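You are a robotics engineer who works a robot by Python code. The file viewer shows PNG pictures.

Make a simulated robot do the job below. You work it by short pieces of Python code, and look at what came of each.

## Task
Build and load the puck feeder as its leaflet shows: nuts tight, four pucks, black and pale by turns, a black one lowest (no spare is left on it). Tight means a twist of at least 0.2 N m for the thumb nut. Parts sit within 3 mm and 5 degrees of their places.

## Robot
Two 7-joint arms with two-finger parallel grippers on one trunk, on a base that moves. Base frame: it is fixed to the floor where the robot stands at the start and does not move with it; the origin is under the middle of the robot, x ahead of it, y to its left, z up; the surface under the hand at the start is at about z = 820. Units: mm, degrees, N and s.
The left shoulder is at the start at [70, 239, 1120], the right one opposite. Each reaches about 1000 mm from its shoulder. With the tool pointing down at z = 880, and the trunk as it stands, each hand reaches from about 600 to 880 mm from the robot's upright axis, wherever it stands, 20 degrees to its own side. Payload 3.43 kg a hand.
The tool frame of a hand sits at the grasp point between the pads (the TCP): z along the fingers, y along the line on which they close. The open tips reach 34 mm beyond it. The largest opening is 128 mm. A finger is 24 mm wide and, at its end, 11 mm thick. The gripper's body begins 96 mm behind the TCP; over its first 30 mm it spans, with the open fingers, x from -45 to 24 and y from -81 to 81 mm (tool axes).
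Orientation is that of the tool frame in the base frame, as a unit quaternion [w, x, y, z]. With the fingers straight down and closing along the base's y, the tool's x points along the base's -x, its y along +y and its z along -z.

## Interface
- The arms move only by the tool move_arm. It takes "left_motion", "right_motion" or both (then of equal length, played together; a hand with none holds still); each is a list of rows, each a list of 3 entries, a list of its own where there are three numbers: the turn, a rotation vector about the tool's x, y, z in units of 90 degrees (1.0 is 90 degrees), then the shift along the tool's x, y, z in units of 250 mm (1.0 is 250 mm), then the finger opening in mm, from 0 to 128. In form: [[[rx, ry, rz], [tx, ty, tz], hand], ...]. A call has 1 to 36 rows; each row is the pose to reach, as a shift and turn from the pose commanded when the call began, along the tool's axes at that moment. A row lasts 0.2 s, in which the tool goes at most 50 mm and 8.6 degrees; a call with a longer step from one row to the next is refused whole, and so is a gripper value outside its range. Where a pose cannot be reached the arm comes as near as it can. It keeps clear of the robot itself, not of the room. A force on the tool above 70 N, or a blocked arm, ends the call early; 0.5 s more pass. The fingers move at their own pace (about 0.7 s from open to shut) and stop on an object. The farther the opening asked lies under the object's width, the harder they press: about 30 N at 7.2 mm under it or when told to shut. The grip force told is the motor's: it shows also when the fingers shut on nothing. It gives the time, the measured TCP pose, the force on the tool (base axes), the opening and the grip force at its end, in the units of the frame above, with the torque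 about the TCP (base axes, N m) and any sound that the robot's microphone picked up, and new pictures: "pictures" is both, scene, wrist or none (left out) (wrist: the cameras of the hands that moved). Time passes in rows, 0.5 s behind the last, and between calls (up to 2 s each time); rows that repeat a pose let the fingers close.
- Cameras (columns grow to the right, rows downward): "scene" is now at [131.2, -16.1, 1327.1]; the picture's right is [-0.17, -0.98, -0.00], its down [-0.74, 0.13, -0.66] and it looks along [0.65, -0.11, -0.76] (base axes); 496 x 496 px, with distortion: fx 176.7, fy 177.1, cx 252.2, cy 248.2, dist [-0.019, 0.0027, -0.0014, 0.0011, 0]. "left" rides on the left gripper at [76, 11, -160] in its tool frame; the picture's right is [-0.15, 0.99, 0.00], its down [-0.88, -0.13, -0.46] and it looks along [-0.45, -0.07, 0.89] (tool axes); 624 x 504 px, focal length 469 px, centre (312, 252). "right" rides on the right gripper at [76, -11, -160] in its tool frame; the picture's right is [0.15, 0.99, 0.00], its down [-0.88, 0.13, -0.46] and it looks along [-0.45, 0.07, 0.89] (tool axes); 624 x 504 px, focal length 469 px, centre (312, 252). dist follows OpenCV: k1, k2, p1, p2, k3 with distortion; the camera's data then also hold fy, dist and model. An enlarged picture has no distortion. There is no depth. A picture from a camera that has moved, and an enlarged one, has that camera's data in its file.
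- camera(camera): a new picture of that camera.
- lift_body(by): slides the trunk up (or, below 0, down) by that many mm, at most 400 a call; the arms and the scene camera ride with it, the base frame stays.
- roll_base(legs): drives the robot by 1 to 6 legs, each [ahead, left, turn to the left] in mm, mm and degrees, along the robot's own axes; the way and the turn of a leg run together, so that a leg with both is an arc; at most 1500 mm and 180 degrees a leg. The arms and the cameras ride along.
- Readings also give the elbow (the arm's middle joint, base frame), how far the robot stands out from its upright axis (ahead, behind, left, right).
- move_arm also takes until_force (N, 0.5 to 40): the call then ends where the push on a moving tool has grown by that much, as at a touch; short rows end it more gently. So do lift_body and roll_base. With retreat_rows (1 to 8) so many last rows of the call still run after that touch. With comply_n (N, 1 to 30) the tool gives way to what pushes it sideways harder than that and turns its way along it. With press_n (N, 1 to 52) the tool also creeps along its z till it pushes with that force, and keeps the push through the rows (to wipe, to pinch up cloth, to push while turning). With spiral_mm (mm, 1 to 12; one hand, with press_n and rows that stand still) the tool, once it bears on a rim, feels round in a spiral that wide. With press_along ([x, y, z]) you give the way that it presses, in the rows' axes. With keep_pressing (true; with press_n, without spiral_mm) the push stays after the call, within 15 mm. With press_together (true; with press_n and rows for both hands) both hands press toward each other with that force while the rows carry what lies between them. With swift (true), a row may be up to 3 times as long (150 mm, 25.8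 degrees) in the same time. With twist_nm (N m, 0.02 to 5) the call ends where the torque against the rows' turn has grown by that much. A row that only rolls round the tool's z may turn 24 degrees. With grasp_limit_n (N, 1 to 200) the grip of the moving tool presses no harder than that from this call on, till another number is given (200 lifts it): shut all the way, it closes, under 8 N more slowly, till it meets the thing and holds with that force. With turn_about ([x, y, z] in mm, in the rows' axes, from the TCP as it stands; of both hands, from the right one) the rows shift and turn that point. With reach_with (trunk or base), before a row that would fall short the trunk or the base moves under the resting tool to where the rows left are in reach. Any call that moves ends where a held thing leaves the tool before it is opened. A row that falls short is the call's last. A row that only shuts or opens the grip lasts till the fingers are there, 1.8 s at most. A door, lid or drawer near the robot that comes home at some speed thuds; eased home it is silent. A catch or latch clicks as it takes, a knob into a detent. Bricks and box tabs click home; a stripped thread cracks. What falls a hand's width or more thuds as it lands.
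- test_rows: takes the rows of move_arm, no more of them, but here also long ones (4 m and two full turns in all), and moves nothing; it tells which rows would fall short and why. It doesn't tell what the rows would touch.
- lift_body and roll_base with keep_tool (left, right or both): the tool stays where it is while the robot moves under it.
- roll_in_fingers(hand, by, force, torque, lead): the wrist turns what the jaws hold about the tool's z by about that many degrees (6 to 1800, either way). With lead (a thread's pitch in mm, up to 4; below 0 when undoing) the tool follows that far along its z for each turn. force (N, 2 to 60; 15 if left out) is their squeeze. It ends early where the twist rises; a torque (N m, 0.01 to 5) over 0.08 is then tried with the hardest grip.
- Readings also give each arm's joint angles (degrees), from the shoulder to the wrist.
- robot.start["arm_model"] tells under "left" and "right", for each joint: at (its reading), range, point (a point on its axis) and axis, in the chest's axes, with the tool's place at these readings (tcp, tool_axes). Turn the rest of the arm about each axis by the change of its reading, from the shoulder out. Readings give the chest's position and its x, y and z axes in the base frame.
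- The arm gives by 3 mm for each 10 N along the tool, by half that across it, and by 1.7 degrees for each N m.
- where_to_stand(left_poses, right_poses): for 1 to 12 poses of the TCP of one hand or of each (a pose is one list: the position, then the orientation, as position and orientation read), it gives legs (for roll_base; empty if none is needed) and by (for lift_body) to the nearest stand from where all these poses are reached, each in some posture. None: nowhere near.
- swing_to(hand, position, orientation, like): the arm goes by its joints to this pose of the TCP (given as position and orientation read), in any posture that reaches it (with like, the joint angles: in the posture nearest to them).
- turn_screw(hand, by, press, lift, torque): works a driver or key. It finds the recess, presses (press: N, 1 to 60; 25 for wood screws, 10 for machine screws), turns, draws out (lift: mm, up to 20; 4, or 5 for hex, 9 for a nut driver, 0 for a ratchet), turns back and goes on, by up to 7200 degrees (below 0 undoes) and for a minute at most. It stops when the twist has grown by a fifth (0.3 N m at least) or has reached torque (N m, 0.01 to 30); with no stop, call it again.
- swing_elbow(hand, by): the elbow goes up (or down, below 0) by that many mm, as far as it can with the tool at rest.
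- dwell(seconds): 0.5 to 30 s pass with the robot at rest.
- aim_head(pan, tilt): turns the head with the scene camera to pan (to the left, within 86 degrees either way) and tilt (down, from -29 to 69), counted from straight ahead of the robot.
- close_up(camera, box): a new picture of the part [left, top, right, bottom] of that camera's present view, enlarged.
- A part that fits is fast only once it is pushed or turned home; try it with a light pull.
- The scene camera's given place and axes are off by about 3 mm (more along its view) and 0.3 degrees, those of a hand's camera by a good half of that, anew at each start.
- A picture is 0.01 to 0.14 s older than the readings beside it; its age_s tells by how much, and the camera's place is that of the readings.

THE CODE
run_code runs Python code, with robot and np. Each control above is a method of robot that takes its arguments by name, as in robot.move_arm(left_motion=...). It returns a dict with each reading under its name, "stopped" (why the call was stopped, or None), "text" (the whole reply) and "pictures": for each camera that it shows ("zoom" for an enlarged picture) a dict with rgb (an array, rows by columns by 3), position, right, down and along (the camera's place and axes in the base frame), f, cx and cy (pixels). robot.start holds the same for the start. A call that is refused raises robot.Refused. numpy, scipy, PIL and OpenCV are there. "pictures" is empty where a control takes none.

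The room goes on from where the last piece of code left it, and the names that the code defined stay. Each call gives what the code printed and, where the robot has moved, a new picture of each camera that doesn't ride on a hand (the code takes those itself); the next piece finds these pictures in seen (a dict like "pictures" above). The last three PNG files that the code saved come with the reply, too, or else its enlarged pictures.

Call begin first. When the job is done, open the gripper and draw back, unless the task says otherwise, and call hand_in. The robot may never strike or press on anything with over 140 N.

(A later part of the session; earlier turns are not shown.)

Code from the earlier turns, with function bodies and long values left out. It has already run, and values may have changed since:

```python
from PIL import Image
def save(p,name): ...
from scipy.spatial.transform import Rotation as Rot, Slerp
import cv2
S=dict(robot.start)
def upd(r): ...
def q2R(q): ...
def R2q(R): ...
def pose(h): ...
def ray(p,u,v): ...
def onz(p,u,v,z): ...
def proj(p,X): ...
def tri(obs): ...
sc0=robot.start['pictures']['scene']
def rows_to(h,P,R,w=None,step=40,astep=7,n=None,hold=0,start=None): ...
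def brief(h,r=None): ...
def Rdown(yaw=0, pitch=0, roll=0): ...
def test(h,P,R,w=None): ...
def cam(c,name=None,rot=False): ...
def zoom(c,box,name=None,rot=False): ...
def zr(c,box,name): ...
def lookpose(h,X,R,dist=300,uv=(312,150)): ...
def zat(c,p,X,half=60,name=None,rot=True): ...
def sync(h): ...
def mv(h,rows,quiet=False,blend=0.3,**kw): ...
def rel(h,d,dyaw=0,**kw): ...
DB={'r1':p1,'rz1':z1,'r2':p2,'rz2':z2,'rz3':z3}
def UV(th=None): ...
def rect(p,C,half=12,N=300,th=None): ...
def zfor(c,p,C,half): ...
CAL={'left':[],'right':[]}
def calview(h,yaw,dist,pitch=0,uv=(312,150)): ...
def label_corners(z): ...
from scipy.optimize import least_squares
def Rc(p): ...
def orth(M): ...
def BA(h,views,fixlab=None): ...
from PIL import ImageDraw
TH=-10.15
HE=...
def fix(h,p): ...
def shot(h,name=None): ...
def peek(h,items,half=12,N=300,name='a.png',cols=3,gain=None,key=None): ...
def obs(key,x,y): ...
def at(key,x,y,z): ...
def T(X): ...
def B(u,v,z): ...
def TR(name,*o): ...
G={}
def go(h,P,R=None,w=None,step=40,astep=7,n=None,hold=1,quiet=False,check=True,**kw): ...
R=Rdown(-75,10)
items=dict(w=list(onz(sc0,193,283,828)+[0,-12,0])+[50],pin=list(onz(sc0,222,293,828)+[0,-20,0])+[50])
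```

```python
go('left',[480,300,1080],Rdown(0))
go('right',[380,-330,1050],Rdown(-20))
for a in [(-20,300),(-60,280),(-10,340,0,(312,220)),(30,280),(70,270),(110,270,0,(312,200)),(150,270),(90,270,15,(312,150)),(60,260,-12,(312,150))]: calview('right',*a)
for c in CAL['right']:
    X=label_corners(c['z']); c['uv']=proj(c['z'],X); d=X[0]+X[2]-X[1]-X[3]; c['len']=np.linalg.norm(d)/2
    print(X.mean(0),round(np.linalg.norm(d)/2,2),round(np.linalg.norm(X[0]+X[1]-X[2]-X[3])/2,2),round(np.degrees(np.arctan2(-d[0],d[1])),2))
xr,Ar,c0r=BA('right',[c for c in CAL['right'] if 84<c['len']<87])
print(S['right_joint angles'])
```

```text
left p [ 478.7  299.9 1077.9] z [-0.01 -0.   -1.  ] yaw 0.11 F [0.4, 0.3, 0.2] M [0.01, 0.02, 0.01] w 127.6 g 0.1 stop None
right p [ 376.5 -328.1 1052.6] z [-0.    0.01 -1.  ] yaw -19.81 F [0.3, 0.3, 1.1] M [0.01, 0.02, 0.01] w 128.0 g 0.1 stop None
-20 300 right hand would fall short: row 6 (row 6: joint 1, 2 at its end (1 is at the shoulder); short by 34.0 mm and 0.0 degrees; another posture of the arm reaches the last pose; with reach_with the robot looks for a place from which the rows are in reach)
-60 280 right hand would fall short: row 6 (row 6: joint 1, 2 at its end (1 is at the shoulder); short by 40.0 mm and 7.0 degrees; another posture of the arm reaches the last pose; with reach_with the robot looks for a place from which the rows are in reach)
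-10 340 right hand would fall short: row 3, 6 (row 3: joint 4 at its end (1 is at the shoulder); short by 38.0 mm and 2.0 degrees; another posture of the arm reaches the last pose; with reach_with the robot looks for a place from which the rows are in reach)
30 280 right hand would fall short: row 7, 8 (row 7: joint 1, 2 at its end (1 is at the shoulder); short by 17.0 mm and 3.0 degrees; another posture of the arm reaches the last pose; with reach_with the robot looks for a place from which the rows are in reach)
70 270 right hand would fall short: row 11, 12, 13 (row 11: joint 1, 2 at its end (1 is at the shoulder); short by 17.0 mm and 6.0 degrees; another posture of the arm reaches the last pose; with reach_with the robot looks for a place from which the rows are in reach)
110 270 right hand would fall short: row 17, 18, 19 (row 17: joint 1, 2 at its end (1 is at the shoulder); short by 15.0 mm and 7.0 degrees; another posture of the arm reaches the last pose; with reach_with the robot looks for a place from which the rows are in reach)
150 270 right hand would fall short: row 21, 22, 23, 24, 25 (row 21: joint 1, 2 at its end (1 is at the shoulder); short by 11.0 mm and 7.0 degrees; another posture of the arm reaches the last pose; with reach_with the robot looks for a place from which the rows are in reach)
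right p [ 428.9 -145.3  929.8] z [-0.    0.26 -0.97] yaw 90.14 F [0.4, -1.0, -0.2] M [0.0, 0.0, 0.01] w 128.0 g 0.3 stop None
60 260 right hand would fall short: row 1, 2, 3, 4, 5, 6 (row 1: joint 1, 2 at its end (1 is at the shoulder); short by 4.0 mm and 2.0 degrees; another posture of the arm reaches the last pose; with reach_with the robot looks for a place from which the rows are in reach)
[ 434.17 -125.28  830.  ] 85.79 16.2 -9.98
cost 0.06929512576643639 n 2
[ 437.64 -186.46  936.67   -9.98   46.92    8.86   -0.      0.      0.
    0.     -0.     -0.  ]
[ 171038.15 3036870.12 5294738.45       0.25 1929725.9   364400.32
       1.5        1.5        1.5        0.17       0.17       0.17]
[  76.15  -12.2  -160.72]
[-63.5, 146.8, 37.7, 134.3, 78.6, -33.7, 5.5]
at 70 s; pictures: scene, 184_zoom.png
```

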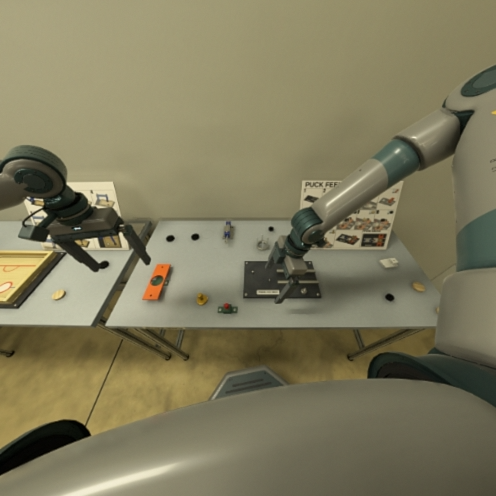

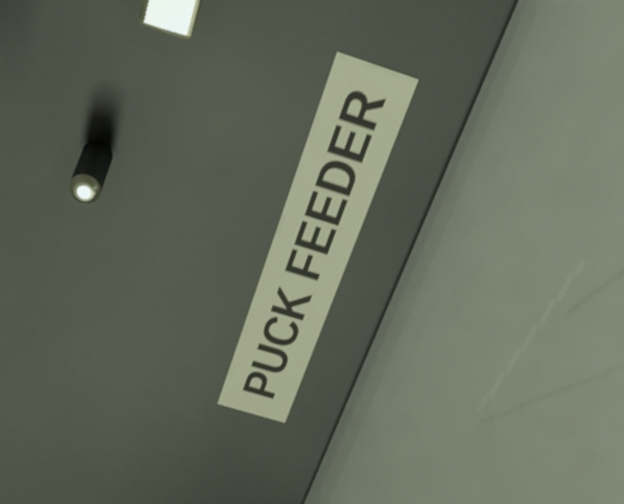

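```python
AM=robot.start['arm_model']
def fk(h,q,chest=None):
    m=AM[h]; Tm=np.eye(4); pts=[]
    for i in range(7):
        a=np.array(m['axis'][i]);a=a/np.linalg.norm(a); p=np.array(m['point'][i])
        pts.append(Tm[:3,:3]@p+Tm[:3,3])
        Ri=Rot.from_rotvec(a*np.radians(q[i]-m['at'][i])).as_matrix(); Ti=np.eye(4);Ti[:3,:3]=Ri;Ti[:3,3]=p-Ri@p; Tm=Tm@Ti
    P=Tm[:3,:3]@np.array(m['tcp'])+Tm[:3,3]; R=Tm[:3,:3]@np.array(m['tool_axes']).T
    cp=np.array(S['chest position']) if chest is None else np.array(chest); cR=np.array(S['chest axes']).T
    return cR@P+cp,orth(cR@R),np.array(pts)@cR.T+cp
for h in('left','right'):
    P,R,pts=fk(h,S[h+'_joint angles']); print(P,pose(h)[0],np.degrees(Rot.from_matrix(R.T@pose(h)[1]).magnitude()),pts[3],S[h+'_elbow'])
def ik(h,P,R,q0,wq=0.002,chest=None):
    rg=np.array(AM[h]['range']); q0=np.clip(q0,rg[:,0]+1,rg[:,1]-1)
    def res(q):
        p,r,_=fk(h,q,chest); return np.r_[p-P,np.degrees(Rot.from_matrix(R.T@r).as_rotvec())*3,wq*(q-q0)]
    s=least_squares(res,q0,bounds=(rg[:,0],rg[:,1])); return s.x,np.linalg.norm(s.fun[:6]),fk(h,s.x,chest)[2][3]
rng=np.random.default_rng(0)
for P,R in [(B(513,-110,885),Rdown(80)),(B(593,-604,870),Rdown(-89))]:
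    print('--')
    for q0 in ([95,5,90,110,90,-90,0],[70,30,45,110,70,-90,0],[40,60,0,110,60,-90,0],[20,90,0,110,80,-90,0],[95,5,-90,110,90,-90,0],[70,30,-45,110,70,-90,0]):
        print(*ik('right',P,R,np.array(q0,float)))
```

```text
[ 476.82  301.84 1079.06] [ 479.8  299.7 1077.1] 0.3319054381527628 [ 310.18  596.15 1289.48] [307.9, 594.3, 1289.1]
[ 427.   -143.72  932.67] [ 428.9 -145.3  929.8] 0.21555724035033222 [ 413.63 -454.61 1387.81] [414.4, -455.3, 1386.8]
--
[  63.62  -20.4   147.      2.    164.   -115.    -57.78] 243.43179355525385 [ 424.68 -104.91 1039.58]
[  42.13   36.04  -48.06  122.23   60.89 -115.    -14.68] 0.00015198121799761297 [ 329.61 -470.2   993.24]
[  42.13   36.04  -48.06  122.23   60.89 -115.    -14.68] 9.335970898490176e-05 [ 329.61 -470.2   993.24]
[  42.13   36.04  -48.06  122.23   60.89 -115.    -14.68] 0.00011766127272051446 [ 329.61 -470.2   993.24]
[  81.29   44.81 -100.36  122.22   75.79  -79.39   -0.71] 7.20944413498019e-05 [ 393.39 -516.45 1190.99]
[  54.35   42.29  -65.21  122.23   67.58 -102.4    -8.27] 2.554049943114596e-05 [ 353.13 -504.02 1061.01]
--
[124.96  33.19 147.   100.34 164.    -4.24  61.75] 71.74402893708199 [ 373.08 -486.1  1423.64]
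[  19.08   46.94   19.76   80.08   36.65 -115.     66.13] 0.00015852317987039943 [ 193.42 -558.33  987.56]
[  18.07   48.95   17.45   80.08   40.19 -113.35   68.4 ] 9.797911505482696e-05 [ 186.01 -567.25  995.55]
[ 14.58  66.03  -4.8   80.07  65.29 -96.11  81.84] 0.00013004867106695652 [ 147.34 -627.87 1083.83]
[ 115.33   77.03 -147.     80.07  -77.38   59.57  -94.24] 0.00033335248206613265 [ 185.72 -650.57 1270.4 ]
[ 42.18  80.27 -54.87  80.06  85.02 -76.74  86.96] 0.00017575921769063597 [ 151.61 -655.02 1186.11]
at 70 s; pictures: none, as the robot has not moved
```

```python
r=upd(robot.swing_elbow(hand='right',by=-160)); sync('right'); print(r['text'])
```

```text
time: 70.5
left_position: [480.0, 299.4, 1077.2]
left_orientation: [-0.003, -0.001, 1.0, -0.001]
left_force: [-0.4, -0.3, 0.3]
left_moment: [-0.01, 0.02, -0.01]
left_width: 127.6
left_gripper_force: 0.0
left_joint angles: [101.2, 59.9, -91.4, 125.5, -80.5, 93.3, -114.1]
left_elbow: [307.0, 594.0, 1288.9]
right_position: [429.1, -145.6, 929.7]
right_orientation: [-0.092, 0.702, -0.701, -0.092]
right_force: [0.3, -0.8, -0.6]
right_moment: [-0.02, 0.0, 0.01]
right_width: 128.0
right_gripper_force: 0.1
right_joint angles: [-65.3, 144.8, 40.6, 134.3, 79.1, -36.8, 4.4]
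right_elbow: [410.2, -469.8, 1372.2]
right hand out of reach, approached as far as the arm can: row 1
trunk travel left (down, up): [-725.0, 215.0]
robot x, y, heading: [-2.4, -2.5, -0.1]
stands out: [532.0, 299.0, 664.0, 553.0]
chest position: [6.1, 0.2, 1243.7]
chest axes: [[1.0, 0.0, -0.0036], [0.0, 1.0, -0.0001], [0.0036, 0.0001, 1.0]]
head pan, tilt: [-9.9, 48.9]
at 70 s; pictures: scene
```

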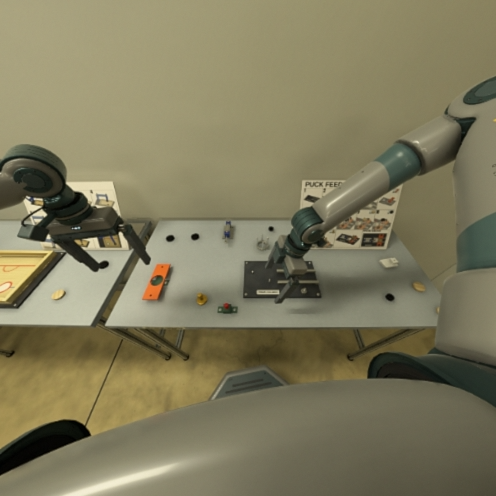

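```python
go('right',[430,-260,1020],Rdown(60))
go('right',[430,-560,1020],Rdown(0)); print(S['right_joint angles'],S['right_elbow'])
r=upd(robot.swing_elbow(hand='right',by=-200)); sync('right'); print(S['right_joint angles'],S['right_elbow'])
```

```text
right p [ 429.8 -258.3 1018.2] z [-0.  0. -1.] yaw 59.84 F [-0.3, -1.0, 0.3] M [0.01, -0.02, 0.0] w 128.0 g 0.0 stop None
right p [ 431.9 -558.1 1020.6] z [-0.  0. -1.] yaw 0.0 F [-0.8, 0.0, -0.7] M [0.0, -0.01, 0.02] w 128.0 g 0.0 stop None
[-7.4, 97.9, 3.1, 113.5, 95.6, -82.9, 23.8] [111.7, -663.5, 1300.8]
[-25.7, 91.8, 26.9, 113.5, 92.0, -90.5, 24.3] [105.8, -668.6, 1255.6]
at 77 s; pictures: scene
```

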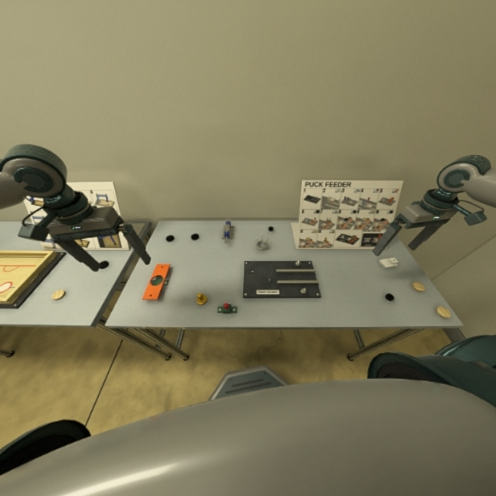

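```python
P=np.array([430,-480,1040.]);R=Rdown(0)
q,e,el=ik('right',P,R,np.array([85,65,-90,120,90,-88,20.]),wq=0.02); print(q,e,el)
q0=np.array(S['right_joint angles'])
for t in np.linspace(0,1,6):
    p,r_,pts=fk('right',q0+(q-q0)*t); print(p,r_[:,2],pts[3])
```

```text
[ 90.89  84.12 -85.18 122.09  93.2  -94.77  38.1 ] 0.00328435171327441 [ 146.06 -661.36 1246.31]
[ 428.49 -557.57 1022.86] [-0. -0. -1.] [ 108.43 -666.23 1255.18]
[ 420.68 -548.21 1020.71] [-0.    0.02 -1.  ] [ 102.66 -666.91 1245.56]
[ 419.12 -531.43 1018.44] [-0.    0.04 -1.  ] [ 105.94 -666.61 1235.23]
[ 422.25 -511.09 1019.84] [-0.    0.05 -1.  ] [ 117.12 -665.4  1229.62]
[ 426.99 -492.29 1026.97] [-0.    0.04 -1.  ] [ 132.34 -663.52 1232.79]
[ 430. -480. 1040.] [-0.  0. -1.] [ 146.06 -661.36 1246.31]
at 77 s; pictures: none, as the robot has not moved
```

```python
r=upd(robot.swing_to(hand='right',position=list(P),orientation=R2q(R),like=list(q))); sync('right'); brief('right'); print(S['right_joint angles'],S['right_elbow'])
go('right',[450,-250,1000],Rdown(10)); print(S['right_joint angles'],S['right_elbow'])
for a in [(-20,300),(-55,280),(0,300,0,(312,200)),(30,280),(70,270),(110,270,0,(312,200)),(150,270),(185,270),(130,300,0,(312,230)),(60,260,-12,(312,150))]: calview('right',*a)
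for c in CAL['right']:
    X=label_corners(c['z']); c['uv']=proj(c['z'],X); d=X[0]+X[2]-X[1]-X[3]; c['len']=np.linalg.norm(d)/2
    print(X.mean(0),round(np.linalg.norm(d)/2,2),round(np.linalg.norm(X[0]+X[1]-X[2]-X[3])/2,2),round(np.degrees(np.arctan2(-d[0],d[1])),2))
xr,Ar,c0r=BA('right',[c for c in CAL['right'] if 84<c['len']<87])
print(S['right_joint angles'])
```

```text
right p [ 428.2 -479.3 1040.6] z [-0.  0. -1.] yaw -0.23 F [0.9, 0.7, -0.8] M [0.0, 0.03, -0.02] w 128.0 g 0.1 stop None
[-67.5, 95.9, 75.1, 122.4, 96.1, -95.0, 38.5] [142.6, -662.8, 1240.4]
right p [ 451.2 -252.2  997.9] z [ 0. -0. -1.] yaw 10.1 F [-0.2, 0.1, -0.2] M [0.03, 0.02, 0.01] w 128.0 g 0.0 stop None
[-54.1, 134.2, 44.8, 132.5, 97.0, -61.3, 65.1] [339.2, -531.6, 1394.2]
-20 300 right hand would fall short: row 5 (row 5: joint 1, 2 at its end (1 is at the shoulder); short by 27.0 mm and 6.0 degrees; another posture of the arm reaches the last pose; with reach_with the robot looks for a place from which the rows are in reach)
-55 280 right hand would fall short: row 8, 9, 10 (row 8: joint 1, 2 at its end (1 is at the shoulder); short by 6.0 mm and 2.0 degrees; another posture of the arm reaches the last pose; with reach_with the robot looks for a place from which the rows are in reach)
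0 300 right hand would fall short: row 4 (row 4: joint 1, 2 at its end (1 is at the shoulder); short by 29.0 mm and 2.0 degrees; another posture of the arm reaches the last pose; with reach_with the robot looks for a place from which the rows are in reach)
30 280 right hand would fall short: row 3, 4 (row 3: joint 1, 2 at its end (1 is at the shoulder); short by 5.0 mm and 1.0 degrees; another posture of the arm reaches the last pose; with reach_with the robot looks for a place from which the rows are in reach)
70 270 right hand would fall short: row 7, 8, 9 (row 7: joint 1, 2 at its end (1 is at the shoulder); short by 14.0 mm and 5.0 degrees; another posture of the arm reaches the last pose; with reach_with the robot looks for a place from which the rows are in reach)
110 270 right hand would fall short: row 12, 13, 14, 15 (row 12: joint 1, 2 at its end (1 is at the shoulder); short by 5.0 mm and 3.0 degrees; another posture of the arm reaches the last pose; with reach_with the robot looks for a place from which the rows are in reach)
150 270 right hand would fall short: row 15, 16, 17, 18, 19, 20 (row 15: joint 1, 2 at its end (1 is at the shoulder); short by 6.0 mm and 4.0 degrees; another posture of the arm reaches the last pose; with reach_with the robot looks for a place from which the rows are in reach)
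185 270 right hand would fall short: row 19, 20, 21, 22, 23, 24, 25 (row 19: joint 1, 2 at its end (1 is at the shoulder); short by 4.0 mm and 3.0 degrees; another posture of the arm reaches the last pose; with reach_with the robot looks for a place from which the rows are in reach)
130 300 right hand would fall short: row 17, 18 (row 17: joint 1, 2 at its end (1 is at the shoulder); short by 4.0 mm and 3.0 degrees; another posture of the arm reaches the last pose; with reach_with the robot looks for a place from which the rows are in reach)
60 260 right hand would fall short: row 4, 5, 6, 7, 8 (row 4: joint 1, 2 at its end (1 is at the shoulder); short by 3.0 mm and 1.0 degrees; another posture of the arm reaches the last pose; with reach_with the robot looks for a place from which the rows are in reach)
[ 434.17 -125.28  830.  ] 85.79 16.2 -9.98
cost 0.06929512576643639 n 2
[ 437.64 -186.46  936.67   -9.98   46.92    8.86   -0.      0.      0.
    0.     -0.     -0.  ]
[ 171038.15 3036870.12 5294738.45       0.25 1929725.9   364400.32
       1.5        1.5        1.5        0.17       0.17       0.17]
[  76.15  -12.2  -160.72]
[-54.1, 134.2, 44.8, 132.5, 97.0, -61.3, 65.1]
at 86 s; pictures: scene
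```

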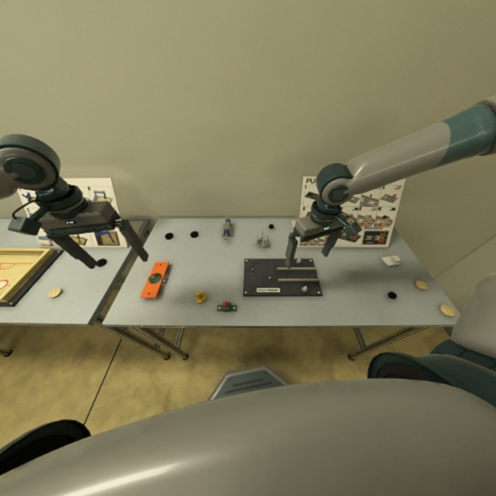

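```python
go('right',[430,-560,1040],Rdown(0)); print(S['right_joint angles'],S['right_elbow'])
P=np.array([490,-380,1050.]);R=Rdown(0)
q,e,el=ik('right',P,R,np.array([85,55,-80,120,85,-100,45.]),wq=0.02); print(q,e,el)
q0=np.array(S['right_joint angles'])
for t in np.linspace(0,1,6):
    p,r_,pts=fk('right',q0+(q-q0)*t); print(p,r_[:,2],pts[3])
```

```text
right p [ 433.7 -559.5 1041.3] z [ 0.  0. -1.] yaw -0.0 F [0.2, -0.4, -0.2] M [-0.01, 0.0, 0.02] w 128.0 g 0.1 stop None
[-27.7, 92.4, 33.5, 112.6, 94.3, -94.3, 24.0] [111.5, -665.7, 1253.3]
[ 86.8   67.74 -76.51 120.03  94.33 -99.68  52.51] 0.0016806997621765037 [ 262.52 -623.27 1227.09]
[ 432.   -558.82 1042.12] [ 0.  0. -1.] [ 111.6  -665.98 1249.33]
[ 420.77 -545.09 1021.75] [ 0.    0.07 -1.  ] [ 101.63 -667.03 1215.11]
[ 429.55 -507.01 1004.7 ] [-0.    0.14 -0.99] [ 120.43 -662.81 1181.65]
[ 450.72 -456.44 1002.68] [-0.01  0.17 -0.99] [ 163.14 -653.5  1165.92]
[ 473.29 -409.03 1018.74] [-0.02  0.12 -0.99] [ 216.48 -639.9  1179.92]
[ 490. -380. 1050.] [-0. -0. -1.] [ 262.52 -623.27 1227.09]
at 89 s; pictures: scene
```

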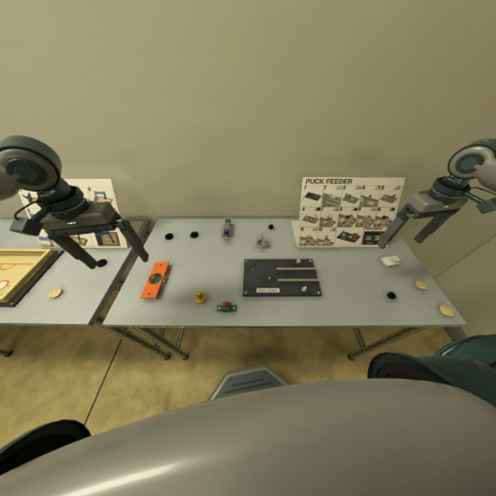

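```python
r=upd(robot.swing_to(hand='right',position=[float(x) for x in P],orientation=[float(x) for x in R2q(R)],like=[float(x) for x in q])); sync('right'); print(r['text'])
```

```text
time: 95.4
left_position: [479.9, 298.9, 1077.2]
left_orientation: [-0.003, -0.001, 1.0, -0.001]
left_force: [0.1, 0.8, -0.5]
left_moment: [0.02, -0.05, 0.02]
left_width: 127.6
left_gripper_force: 0.0
left_joint angles: [107.7, 59.3, -94.9, 124.3, -76.6, 93.3, -114.9]
left_elbow: [305.4, 588.9, 1286.5]
right_position: [489.9, -380.4, 1050.9]
right_orientation: [-0.003, 0.001, 1.0, 0.001]
right_force: [0.1, 0.6, -0.4]
right_moment: [0.01, 0.03, 0.0]
right_width: 128.0
right_gripper_force: 0.0
right_joint angles: [-34.4, 126.4, 27.1, 119.9, 111.1, -65.3, 44.5]
right_elbow: [243.2, -574.4, 1418.7]
trunk travel left (down, up): [-709.0, 231.0]
robot x, y, heading: [-2.4, -2.5, -0.1]
stands out: [550.0, 299.0, 663.0, 664.0]
chest position: [3.3, -0.2, 1215.4]
chest axes: [[1.0, 0.0, -0.0033], [0.0, 1.0, 0.0001], [0.0033, -0.0001, 1.0]]
head pan, tilt: [-9.9, 48.9]
at 95 s; pictures: scene
```

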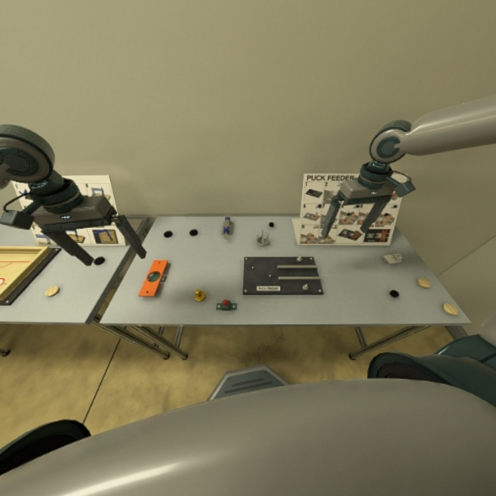

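```python
go('right',[430,-640,1000],Rdown(-10)); print(S['right_joint angles'],S['right_elbow'])
r=upd(robot.lift_body(by=110,keep_tool='right')); sync('right'); sync('left'); brief('right'); print(S['right_joint angles'],S['right_elbow'],S['chest position'])
```

```text
right p [ 431.7 -639.4  999.5] z [ 0.01 -0.   -1.  ] yaw -9.64 F [-0.4, 1.3, 0.3] M [0.01, 0.03, -0.03] w 128.0 g 0.0 stop None
[-5.6, 82.6, 16.5, 102.3, 84.7, -101.6, 20.0] [96.0, -665.8, 1170.1]
right p [ 431.9 -639.2  998.4] z [ 0. -0. -1.] yaw -9.64 F [-0.5, 0.4, 0.0] M [-0.02, 0.01, 0.0] w 128.0 g 0.0 stop None
[-8.6, 78.5, 7.4, 100.9, 78.2, -90.5, 18.9] [91.2, -658.3, 1238.8] [2.5, -0.8, 1323.4]
at 100 s; pictures: scene
```

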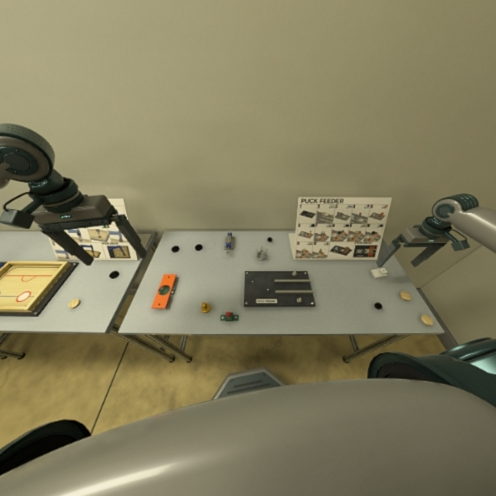

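```python
go('right',[440,-450,960],Rdown(0)); print(S['right_joint angles'],S['right_elbow'])
go('right',[450,-250,960],Rdown(10)); print(S['right_joint angles'],S['right_elbow'],S['chest position'])
```

```text
right p [ 439.4 -450.2  960.6] z [ 0.  0. -1.] yaw -0.23 F [0.1, -0.7, -0.2] M [-0.02, -0.01, 0.03] w 128.0 g 0.1 stop None
[15.1, 65.2, -18.9, 121.0, 68.0, -99.9, 36.7] [147.4, -623.7, 1153.1]
right p [ 449.7 -247.7  964.4] z [ 0.  0. -1.] yaw 9.76 F [0.1, -0.5, -1.0] M [0.01, 0.0, 0.03] w 128.0 g 0.1 stop None
[47.6, 49.8, -59.1, 129.4, 66.9, -103.1, 59.7] [300.6, -548.8, 1136.5] [3.7, 0.4, 1325.5]
at 104 s; pictures: scene
```

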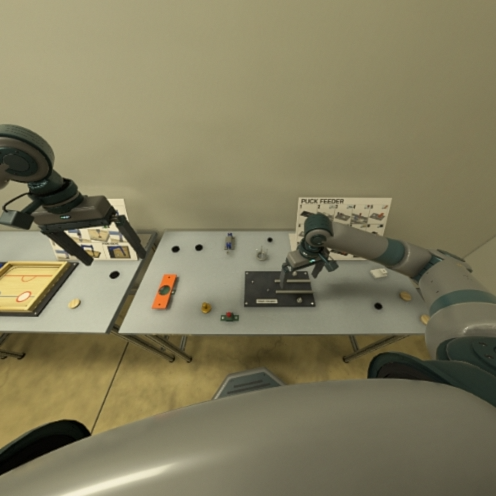

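```python
for a in [(-20,300),(-45,280),(0,300,0,(312,200)),(30,280),(70,270),(110,270,0,(312,200)),(150,270),(185,270),(130,300,0,(312,230)),(60,260,-12,(312,150))]: calview('right',*a)
for c in CAL['right']:
    X=label_corners(c['z']); c['uv']=proj(c['z'],X); d=X[0]+X[2]-X[1]-X[3]; c['len']=np.linalg.norm(d)/2
    print(X.mean(0),round(np.linalg.norm(d)/2,2),round(np.linalg.norm(X[0]+X[1]-X[2]-X[3])/2,2),round(np.degrees(np.arctan2(-d[0],d[1])),2))
xr,Ar,c0r=BA('right',[c for c in CAL['right'] if 84<c['len']<87])
print(S['right_joint angles'])
```

```text
right p [ 435.6 -126.6  961.3] z [-0. -0. -1.] yaw -20.04 F [0.0, 0.1, 1.3] M [0.01, 0.03, 0.0] w 128.0 g 0.0 stop None
right p [ 439.6 -128.3  940.3] z [-0.  0. -1.] yaw -45.03 F [0.3, -0.1, 0.3] M [-0.01, 0.05, 0.0] w 128.0 g 0.0 stop None
right p [ 404.9 -130.6  949.4] z [ 0.01 -0.   -1.  ] yaw -0.11 F [0.2, -0.2, 1.7] M [0.03, -0.01, -0.02] w 128.0 g 0.1 stop None
right p [ 438.4 -123.8  939. ] z [-0. -0. -1.] yaw 30.13 F [0.4, 0.3, -0.4] M [0.02, 0.02, 0.0] w 128.0 g 0.1 stop None
right p [ 432.8 -119.5  929.6] z [-0. -0. -1.] yaw 70.05 F [-0.5, -0.5, 0.2] M [0.0, -0.01, 0.0] w 128.0 g 0.0 stop None
right p [ 439.9 -143.1  921.8] z [-0. -0. -1.] yaw 109.95 F [0.0, -0.5, 0.2] M [0.02, 0.03, 0.01] w 128.0 g 0.1 stop None
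right p [ 427.  -126.2  930.5] z [ 0.  0. -1.] yaw 149.87 F [0.6, 0.6, -0.1] M [-0.02, 0.0, 0.0] w 128.0 g 0.1 stop None
right p [ 425.9 -128.6  930. ] z [ 0.  0. -1.] yaw -175.07 F [-0.5, -0.3, 0.0] M [0.02, 0.01, -0.02] w 128.0 g 0.1 stop None
right p [ 467.8 -158.7  943.5] z [ 0.  0. -1.] yaw 129.69 F [-0.1, 0.0, -0.1] M [0.02, -0.02, 0.01] w 128.0 g 0.1 stop None
right p [447.  -98.7 916.2] z [-0.1  -0.18 -0.98] yaw 60.2 F [0.4, 0.2, -0.7] M [0.03, -0.02, -0.02] w 128.0 g 0.1 stop None
[ 434.17 -125.28  830.  ] 85.79 16.2 -9.98
[ 431.38 -127.28  830.  ] 85.81 16.19 -9.86
[ 431.27 -127.73  830.  ] 86.0 16.29 -9.79
[ 432.03 -127.08  830.  ] 85.69 16.22 -9.79
[ 432.96 -128.46  830.  ] 85.7 16.25 -9.84
[ 434.95 -126.98  830.  ] 85.88 16.25 -9.89
[ 432.79 -124.82  830.  ] 86.24 16.32 -9.86
[ 432.97 -124.41  830.  ] 85.93 16.21 -9.8
[ 432.09 -124.08  830.  ] 85.83 16.28 -9.78
[ 431.   -124.96  830.  ] 86.09 16.27 -9.85
[ 433.8  -127.12  830.  ] 85.94 16.29 -9.95
cost 28.313581315026223 n 82
[ 432.13 -126.06  831.8    -9.96   85.2    16.11   -0.13    1.25    0.47
   -0.07    0.07    0.13]
[0.22 0.22 1.54 0.17 0.53 0.11 0.73 0.62 1.34 0.12 0.13 0.16]
[  76.12  -11.74 -160.69]
[69.9, 25.4, -94.6, 115.6, 74.0, -96.3, 31.6]
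at 125 s; pictures: scene, 262_zoom.png, 267_zoom.png, 272_zoom.png
```

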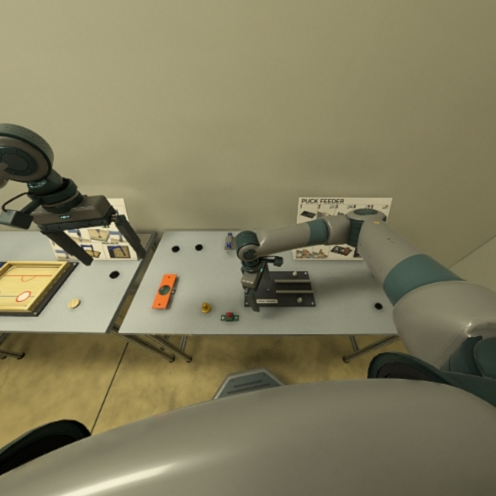

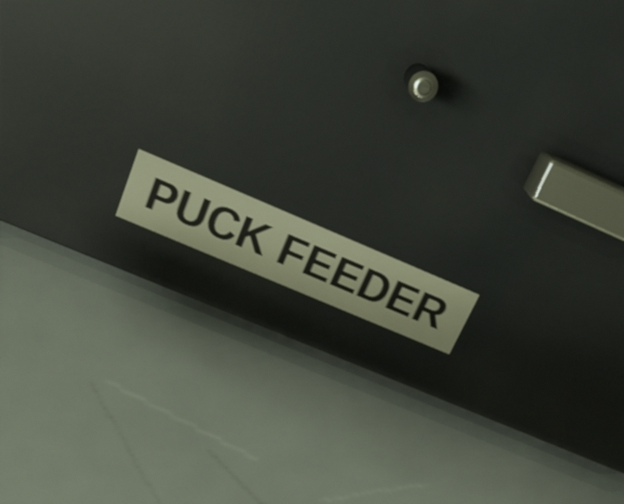

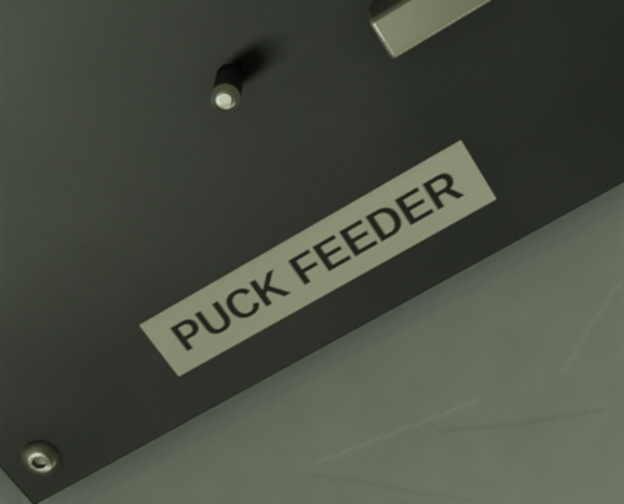

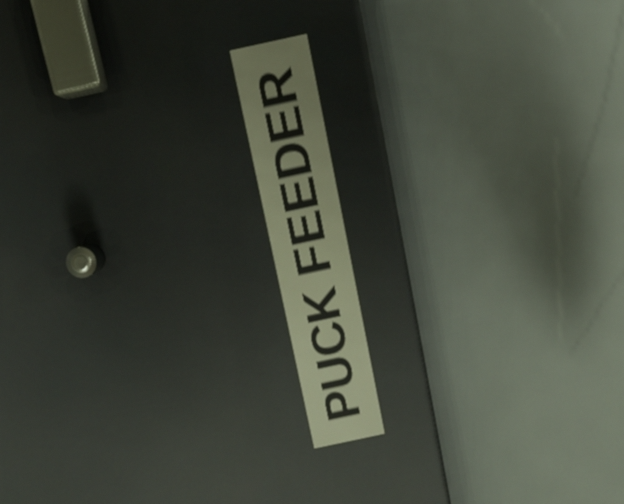

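```python
HE['right']=dict(A=Ar,c0=c0r,dc=xr[6:9].copy(),dr=xr[9:12].copy())
go('right',[450,-250,960],Rdown(10),w=30)
go('right',B(520,-400,900),Rdown(-10),w=30)
go('right',B(520,-400,866),hold=2)
pf=shot('right','a.png')
r=rel('right',[0,0,-20],step=1.5,hold=0,until_force=3)
r=upd(robot.dwell(seconds=0.6)); brief('right'); print(S['right_mean force'])
```

```text
right p [ 450.  -251.5  960.3] z [ 0.    0.01 -1.  ] yaw 10.1 F [0.7, 0.0, 0.3] M [0.02, -0.03, 0.03] w 30.5 g 0.1 stop None
right p [ 440.8 -482.3  899.4] z [-0.  0. -1.] yaw -9.98 F [-0.5, 0.5, 0.6] M [0.02, 0.02, -0.03] w 30.5 g 0.0 stop None
right p [ 439.9 -484.5  866. ] z [-0.  0. -1.] yaw -9.98 F [-1.0, -0.5, 1.1] M [0.02, 0.02, -0.03] w 30.5 g 0.1 stop None
  >> stopped in row 11 (right hand) : the force on the tool changed by as much as was asked; the commanded pose now lies on the row's line, as far along as the tool got
right p [ 441.2 -486.3  853.9] z [-0.  0. -1.] yaw -9.98 F [0.7, 0.4, 0.9] M [0.03, 0.01, 0.0] w 30.4 g 0.0 stop stopped in row 11 (right hand): the force on the tool changed by as much as was asked; the commanded pose now lies on the row's line, as far along as the tool got
right p [ 441.2 -486.5  853.9] z [-0.  0. -1.] yaw -9.98 F [-0.7, 0.8, -0.6] M [-0.01, -0.02, 0.02] w 30.4 g 0.0 stop None
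[-0.28, 0.14, 0.31]
at 134 s; pictures: scene, a.png
```

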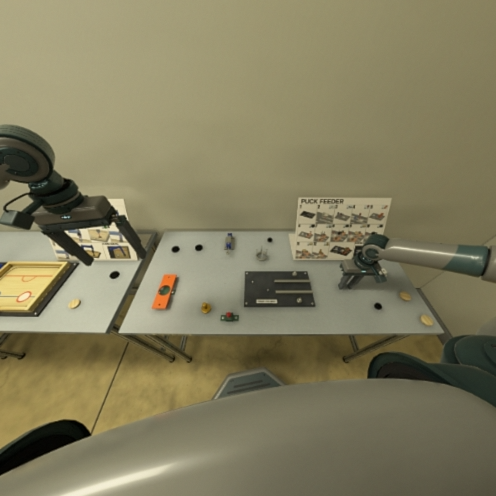

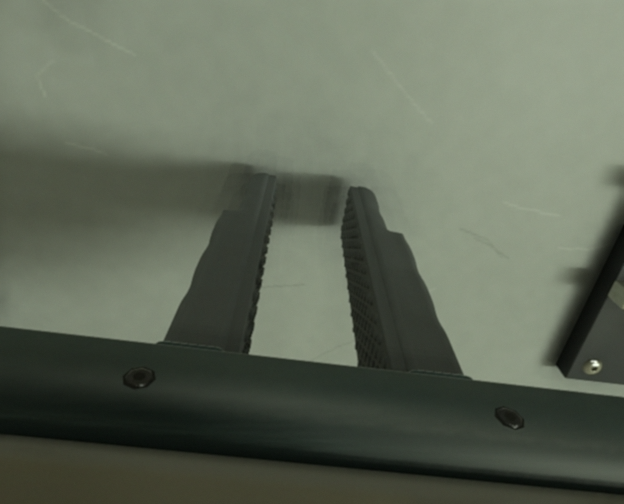

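```python
go('right',B(520,-400,930),w=50)
R=Rdown(-89); go('right',B(590,-604,925),R,w=50,hold=3); print(S['right_joint angles'],S['right_elbow'])
peek('right',dict(sl=list(B(596,-585,841))+[45]),N=720,name='a.png'); shot('right','b.png');
```

```text
right p [ 442.3 -484.9  930.2] z [-0.  0. -1.] yaw -9.98 F [0.1, 0.5, 0.8] M [-0.02, 0.0, 0.04] w 50.4 g 0.0 stop None
right p [ 474.4 -698.   925.9] z [ 0.  0. -1.] yaw -89.11 F [1.1, -0.7, -0.6] M [-0.03, 0.0, -0.03] w 50.4 g 0.0 stop None
[56.9, 81.1, -76.5, 80.1, 88.5, -69.9, 87.7] [155.2, -656.7, 1277.5]
montage m11 cam [ 462.82 -623.28 1085.79]
at 138 s; pictures: scene, a.png, b.png
```

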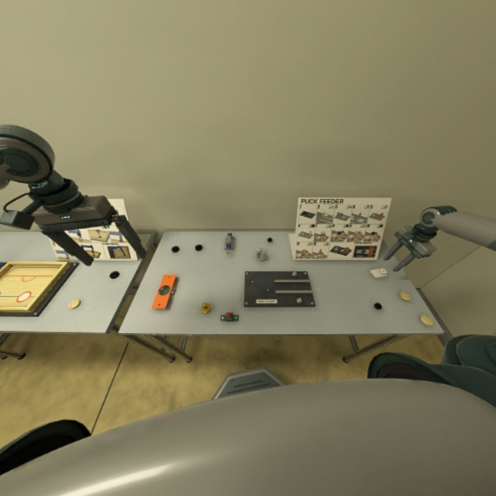

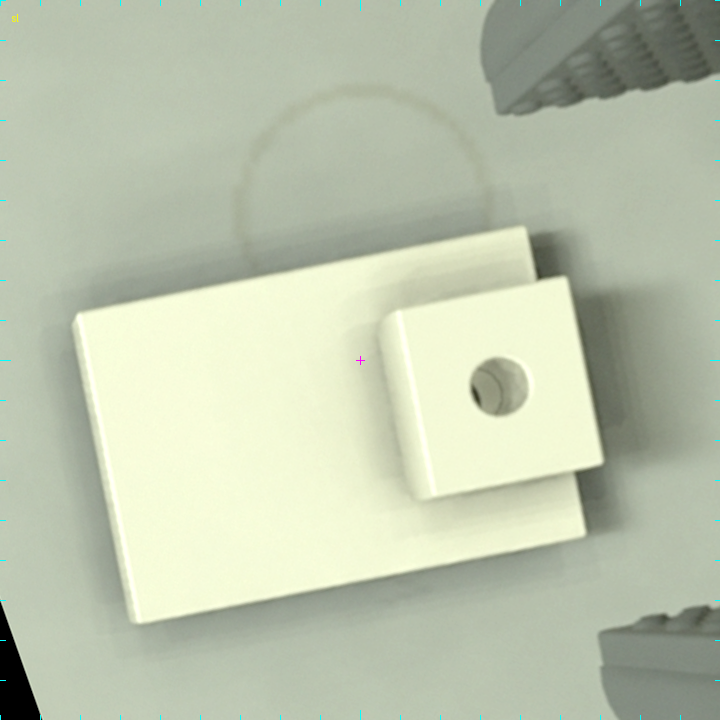

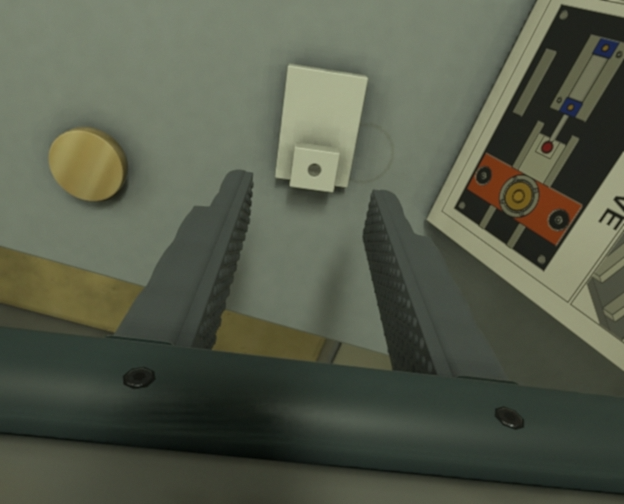

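```python
hole=at('m11',500,386,841.3); print(T(hole))
for c in [(76,315),(526,226),(135,624),(586,535)]: print(T(at('m11',*c,829.5)))
for c in [(399,310),(567,276),(433,497),(604,463)]: print(T(at('m11',*c,841.3)))
R=Rdown(TH+11.2-90)
go('right',[hole[0],hole[1],890],R,w=44,hold=2)
go('right',[hole[0],hole[1],867.5],R,w=44,hold=2,step=8)
peek('right',dict(sl=list(hole)+[35]),N=560,name='a.png')
```

```text
[ 592.72 -602.41  841.3 ]
[ 603.33 -550.32  829.5 ]
[ 614.97 -609.22  829.5 ]
[ 562.89 -558.05  829.5 ]
[ 574.53 -617.07  829.5 ]
[ 602.2 -589.8  841.3]
[ 606.45 -610.78  841.3 ]
[ 578.86 -594.05  841.3 ]
[ 583.1 -615.4  841.3]
right p [ 478.2 -697.3  890.4] z [ 0.   -0.01 -1.  ] yaw -89.19 F [-0.8, 0.1, 0.6] M [0.01, 0.01, 0.0] w 44.6 g 0.1 stop None
right p [ 477.2 -698.6  867.6] z [ 0.   -0.01 -1.  ] yaw -89.19 F [-0.3, -0.3, 0.4] M [0.0, -0.01, 0.02] w 44.6 g 0.1 stop None
montage m12 cam [ 465.28 -622.47 1027.18]
at 140 s; pictures: scene, a.png
```

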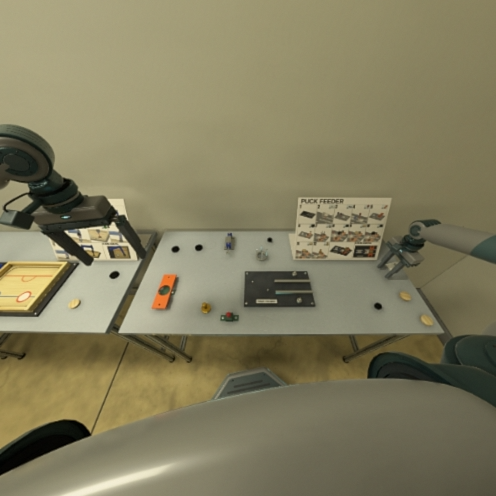

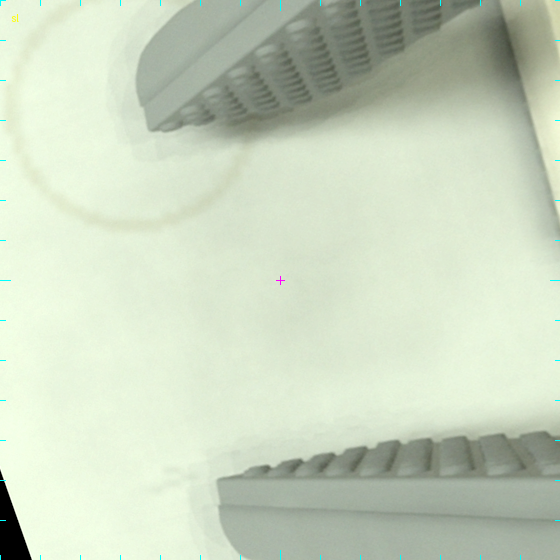

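```python
print(S['text'])
shot('right','a.png'); zoom('scene',[350,220,440,310],'b.png');
```

```text
time: 140.1
left_position: [479.7, 298.7, 1187.7]
left_orientation: [-0.003, -0.001, 1.0, -0.001]
left_force: [0.1, -1.4, 1.1]
left_mean force: [-0.06, -0.44, -0.22]
left_moment: [0.01, -0.02, 0.03]
left_width: 127.6
left_gripper_force: 0.1
left_joint angles: [107.8, 59.3, -95.1, 124.3, -76.6, 93.2, -114.9]
left_elbow: [306.7, 591.1, 1398.1]
right_position: [477.2, -698.6, 867.6]
right_orientation: [0.002, 0.702, 0.712, -0.002]
right_force: [-0.3, -0.3, 0.4]
right_mean force: [0.2, -0.49, 0.22]
right_moment: [0.0, -0.01, 0.02]
right_width: 44.6
right_gripper_force: 0.1
right_joint angles: [56.0, 77.5, -82.9, 75.4, 89.3, -62.6, 86.8]
right_elbow: [175.4, -648.4, 1260.4]
right joints allow a turn about the tool's z of: [80.0, -250.0]
trunk travel left (down, up): [-806.0, 134.0]
robot x, y, heading: [-2.4, -2.5, -0.1]
stands out: [542.0, 299.0, 662.0, 745.0]
chest position: [3.0, -0.5, 1325.3]
chest axes: [[1.0, 0.0, -0.003], [0.0, 1.0, 0.0009], [0.003, -0.0009, 1.0]]
head pan, tilt: [-9.9, 48.9]
at 140 s; pictures: a.png, b.png
```

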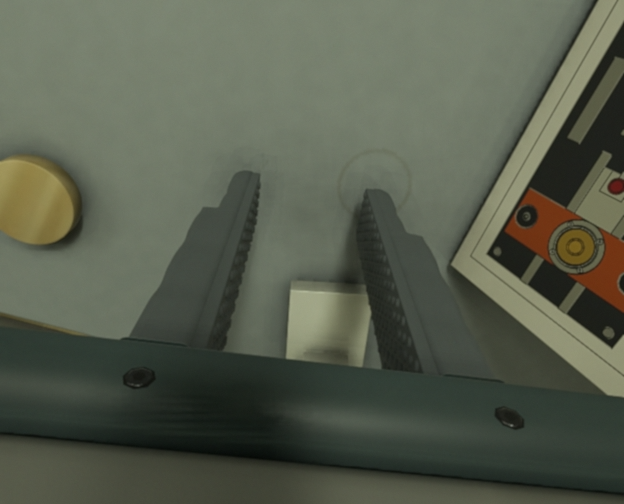

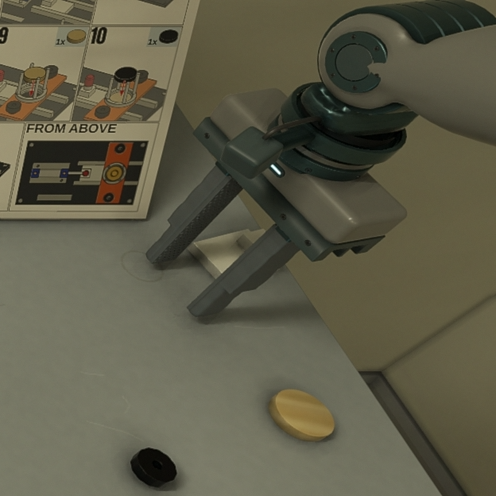

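```python
rel('right',[0,0,65],hold=1)
go('right',B(605,-670,935),R,w=60,hold=3)
pp=shot('right','b.png')
peek('right',dict(sl=list(B(610,-675,841))+[60]),N=720,name='a.png')
```

```text
right p [ 474.9 -698.8  933.2] z [ 0.   -0.01 -1.  ] yaw -89.19 F [-0.8, 0.0, -0.6] M [0.0, 0.01, 0.01] w 44.6 g 0.1 stop None
right p [ 474.4 -766.6  936.8] z [ 0.    0.01 -1.  ] yaw -89.03 F [-0.3, -0.5, -0.2] M [0.0, -0.03, 0.01] w 60.4 g 0.0 stop None
montage m13 cam [ 463.19 -691.89 1096.32]
at 142 s; pictures: scene, b.png, a.png
```

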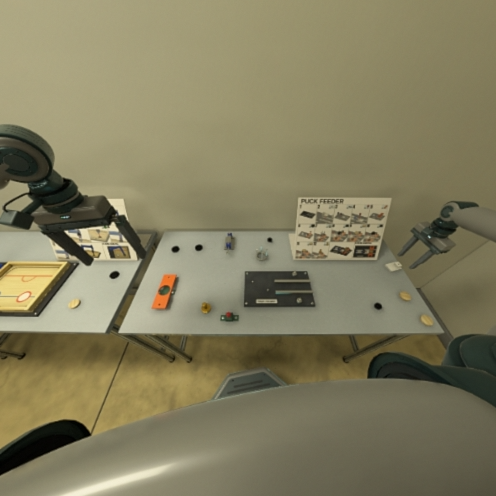

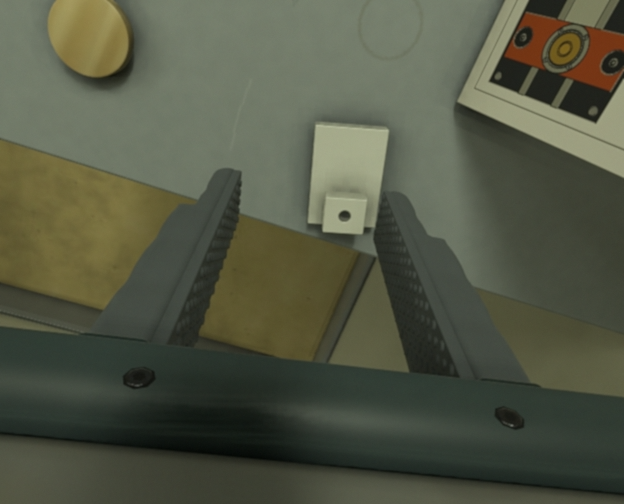

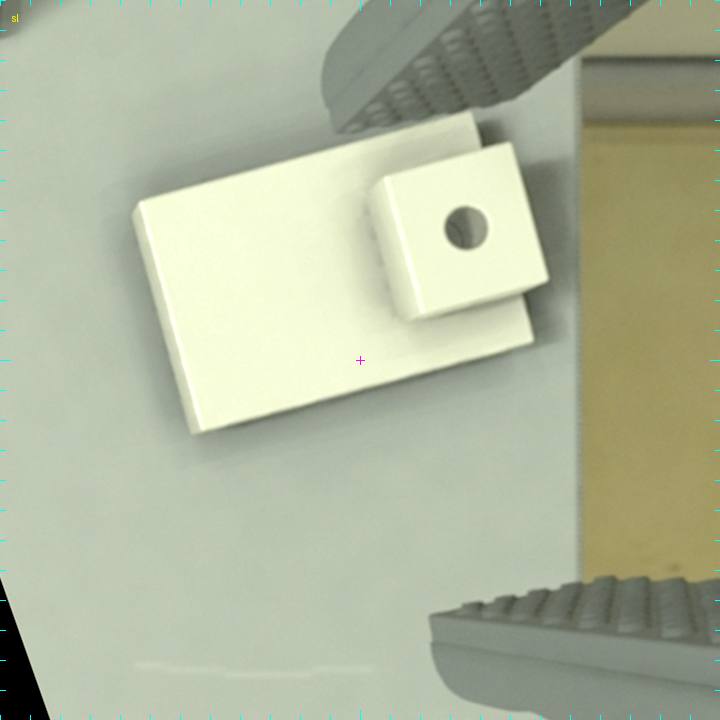

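```python
o,d=ray(sc0,309,148); U,V=UV(); t=(-207-o@V)/(d@V); print('leaflet top',T(o+t*d))
sc=seen['scene']; print('top',T(tri([(sc0,309,148),(sc,297,197)])[0]), T(onz(sc,378,261,820)))
hole=at('m13',466,228,841.3); print(T(hole))
ang=np.degrees(np.arctan2(433-342,534-200)); ang2=np.degrees(np.arctan2(202-112,471-139)); print(ang,ang2)
R=Rdown(TH+15.2-90)
go('right',[hole[0],hole[1],915],R,w=44,hold=1)
go('right',[hole[0],hole[1],867.5],R,w=44,hold=2,step=8)
peek('right',dict(sl=list(hole)+[35]),N=560,name='a.png')
```

```text
leaflet top [ 863.65 -207.   1068.69]
top [ 830.43 -194.17 1080.8 ] [ 666.75 -625.05  820.  ]
[ 631.94 -692.56  841.3 ]
15.240602417705066 15.16746587060227
right p [ 500.2 -793.7  914.8] z [ 0.  0. -1.] yaw -84.73 F [-0.2, 0.4, -0.2] M [0.0, -0.05, -0.01] w 44.5 g 0.1 stop None
right p [ 501.4 -794.   867.1] z [ 0.  0. -1.] yaw -84.73 F [0.3, -0.7, -0.1] M [-0.02, 0.01, 0.0] w 44.5 g 0.1 stop None
montage m14 cam [ 483.98 -719.07 1027.45]
at 146 s; pictures: scene, a.png
```

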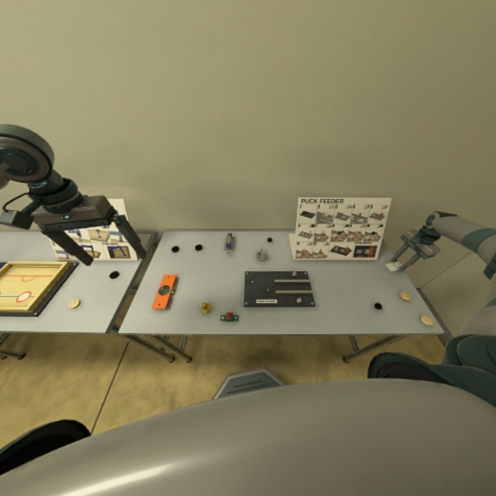

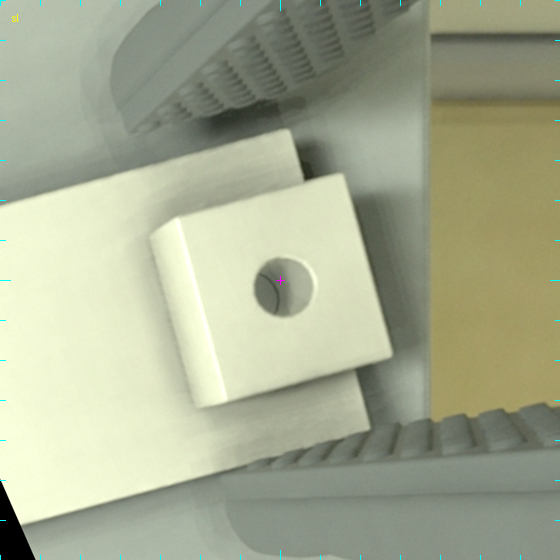

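```python
def grip(h,ws,**kw):
    ws=np.atleast_1d(ws)
    return mv(h,[[[0,0,0],[0,0,0],float(w)] for w in ws],blend=0,**kw)
grip('right',[32,27,17,17])
rel('right',[0,0,30],step=10)
def toolrect(h,c,half=35,N=560,name=None):
    # picture rectified on a plane fixed in the tool frame: up = -x tool, left = +y tool
    p=cam(h); H=HE[h]; A=H['A']@Rot.from_rotvec(np.radians(H['dr'])).as_matrix()
    def totool(p):
        q=dict(p); q.update(position=H['c0']+H['dc'],right=A[:,0],down=A[:,1],along=A[:,2]); return q
    q=totool(p); c=np.array(c,float)
    pts=np.array([c+[a*half,b*half,0] for a in(-1,1) for b in(-1,1)]); uv=proj(q,pts); ext=(uv.max(0)-uv.min(0))/2
    z=totool(zat(h,q,c,min(300,max(52,ext[0],ext[1]*624/504)),rot=False))
    s=2*half/N; jj,ii=np.meshgrid(np.arange(N),np.arange(N))
    X=c+((ii-N/2)*s)[...,None]*np.array([1,0,0])+((N/2-jj)*s)[...,None]*np.array([0,1,0])
    uv=proj(z,X.reshape(-1,3)).reshape(N,N,2).astype(np.float32)-0.5
    im=cv2.remap(np.asarray(z['rgb']).astype(np.uint8),uv[...,0],uv[...,1],cv2.INTER_CUBIC).astype(float)
    im=255*(im/max(np.percentile(im,99.5),30)).clip(0,1)**0.7
    I=Image.fromarray(im.astype(np.uint8)); d=ImageDraw.Draw(I)
    d.line([N/2-5,N/2,N/2+5,N/2],fill=(255,0,255)); d.line([N/2,N/2-5,N/2,N/2+5],fill=(255,0,255))
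    if name: I.save(name)
    def f(x,y,zz=None):
        X=c+np.array([(y-N/2)*s,(N/2-x)*s,0])
        if zz is None: return X
        o=z['position']; return o+(X-o)*(zz-o[2])/(X[2]-o[2])
    return f
f=toolrect('right',[15,0,26.2],45,720,'a.png')
```

```text
right p [ 502.  -791.7  868.2] z [-0.  0. -1.] yaw -84.89 F [-0.8, -0.5, 1.5] M [0.08, 0.05, 0.03] w 23.4 g 29.1 stop None
right p [ 500.6 -792.5  898.2] z [-0. -0. -1.] yaw -84.89 F [0.6, 0.0, -1.2] M [0.05, -0.02, -0.04] w 23.4 g 29.5 stop None
at 149 s; pictures: scene, a.png
```

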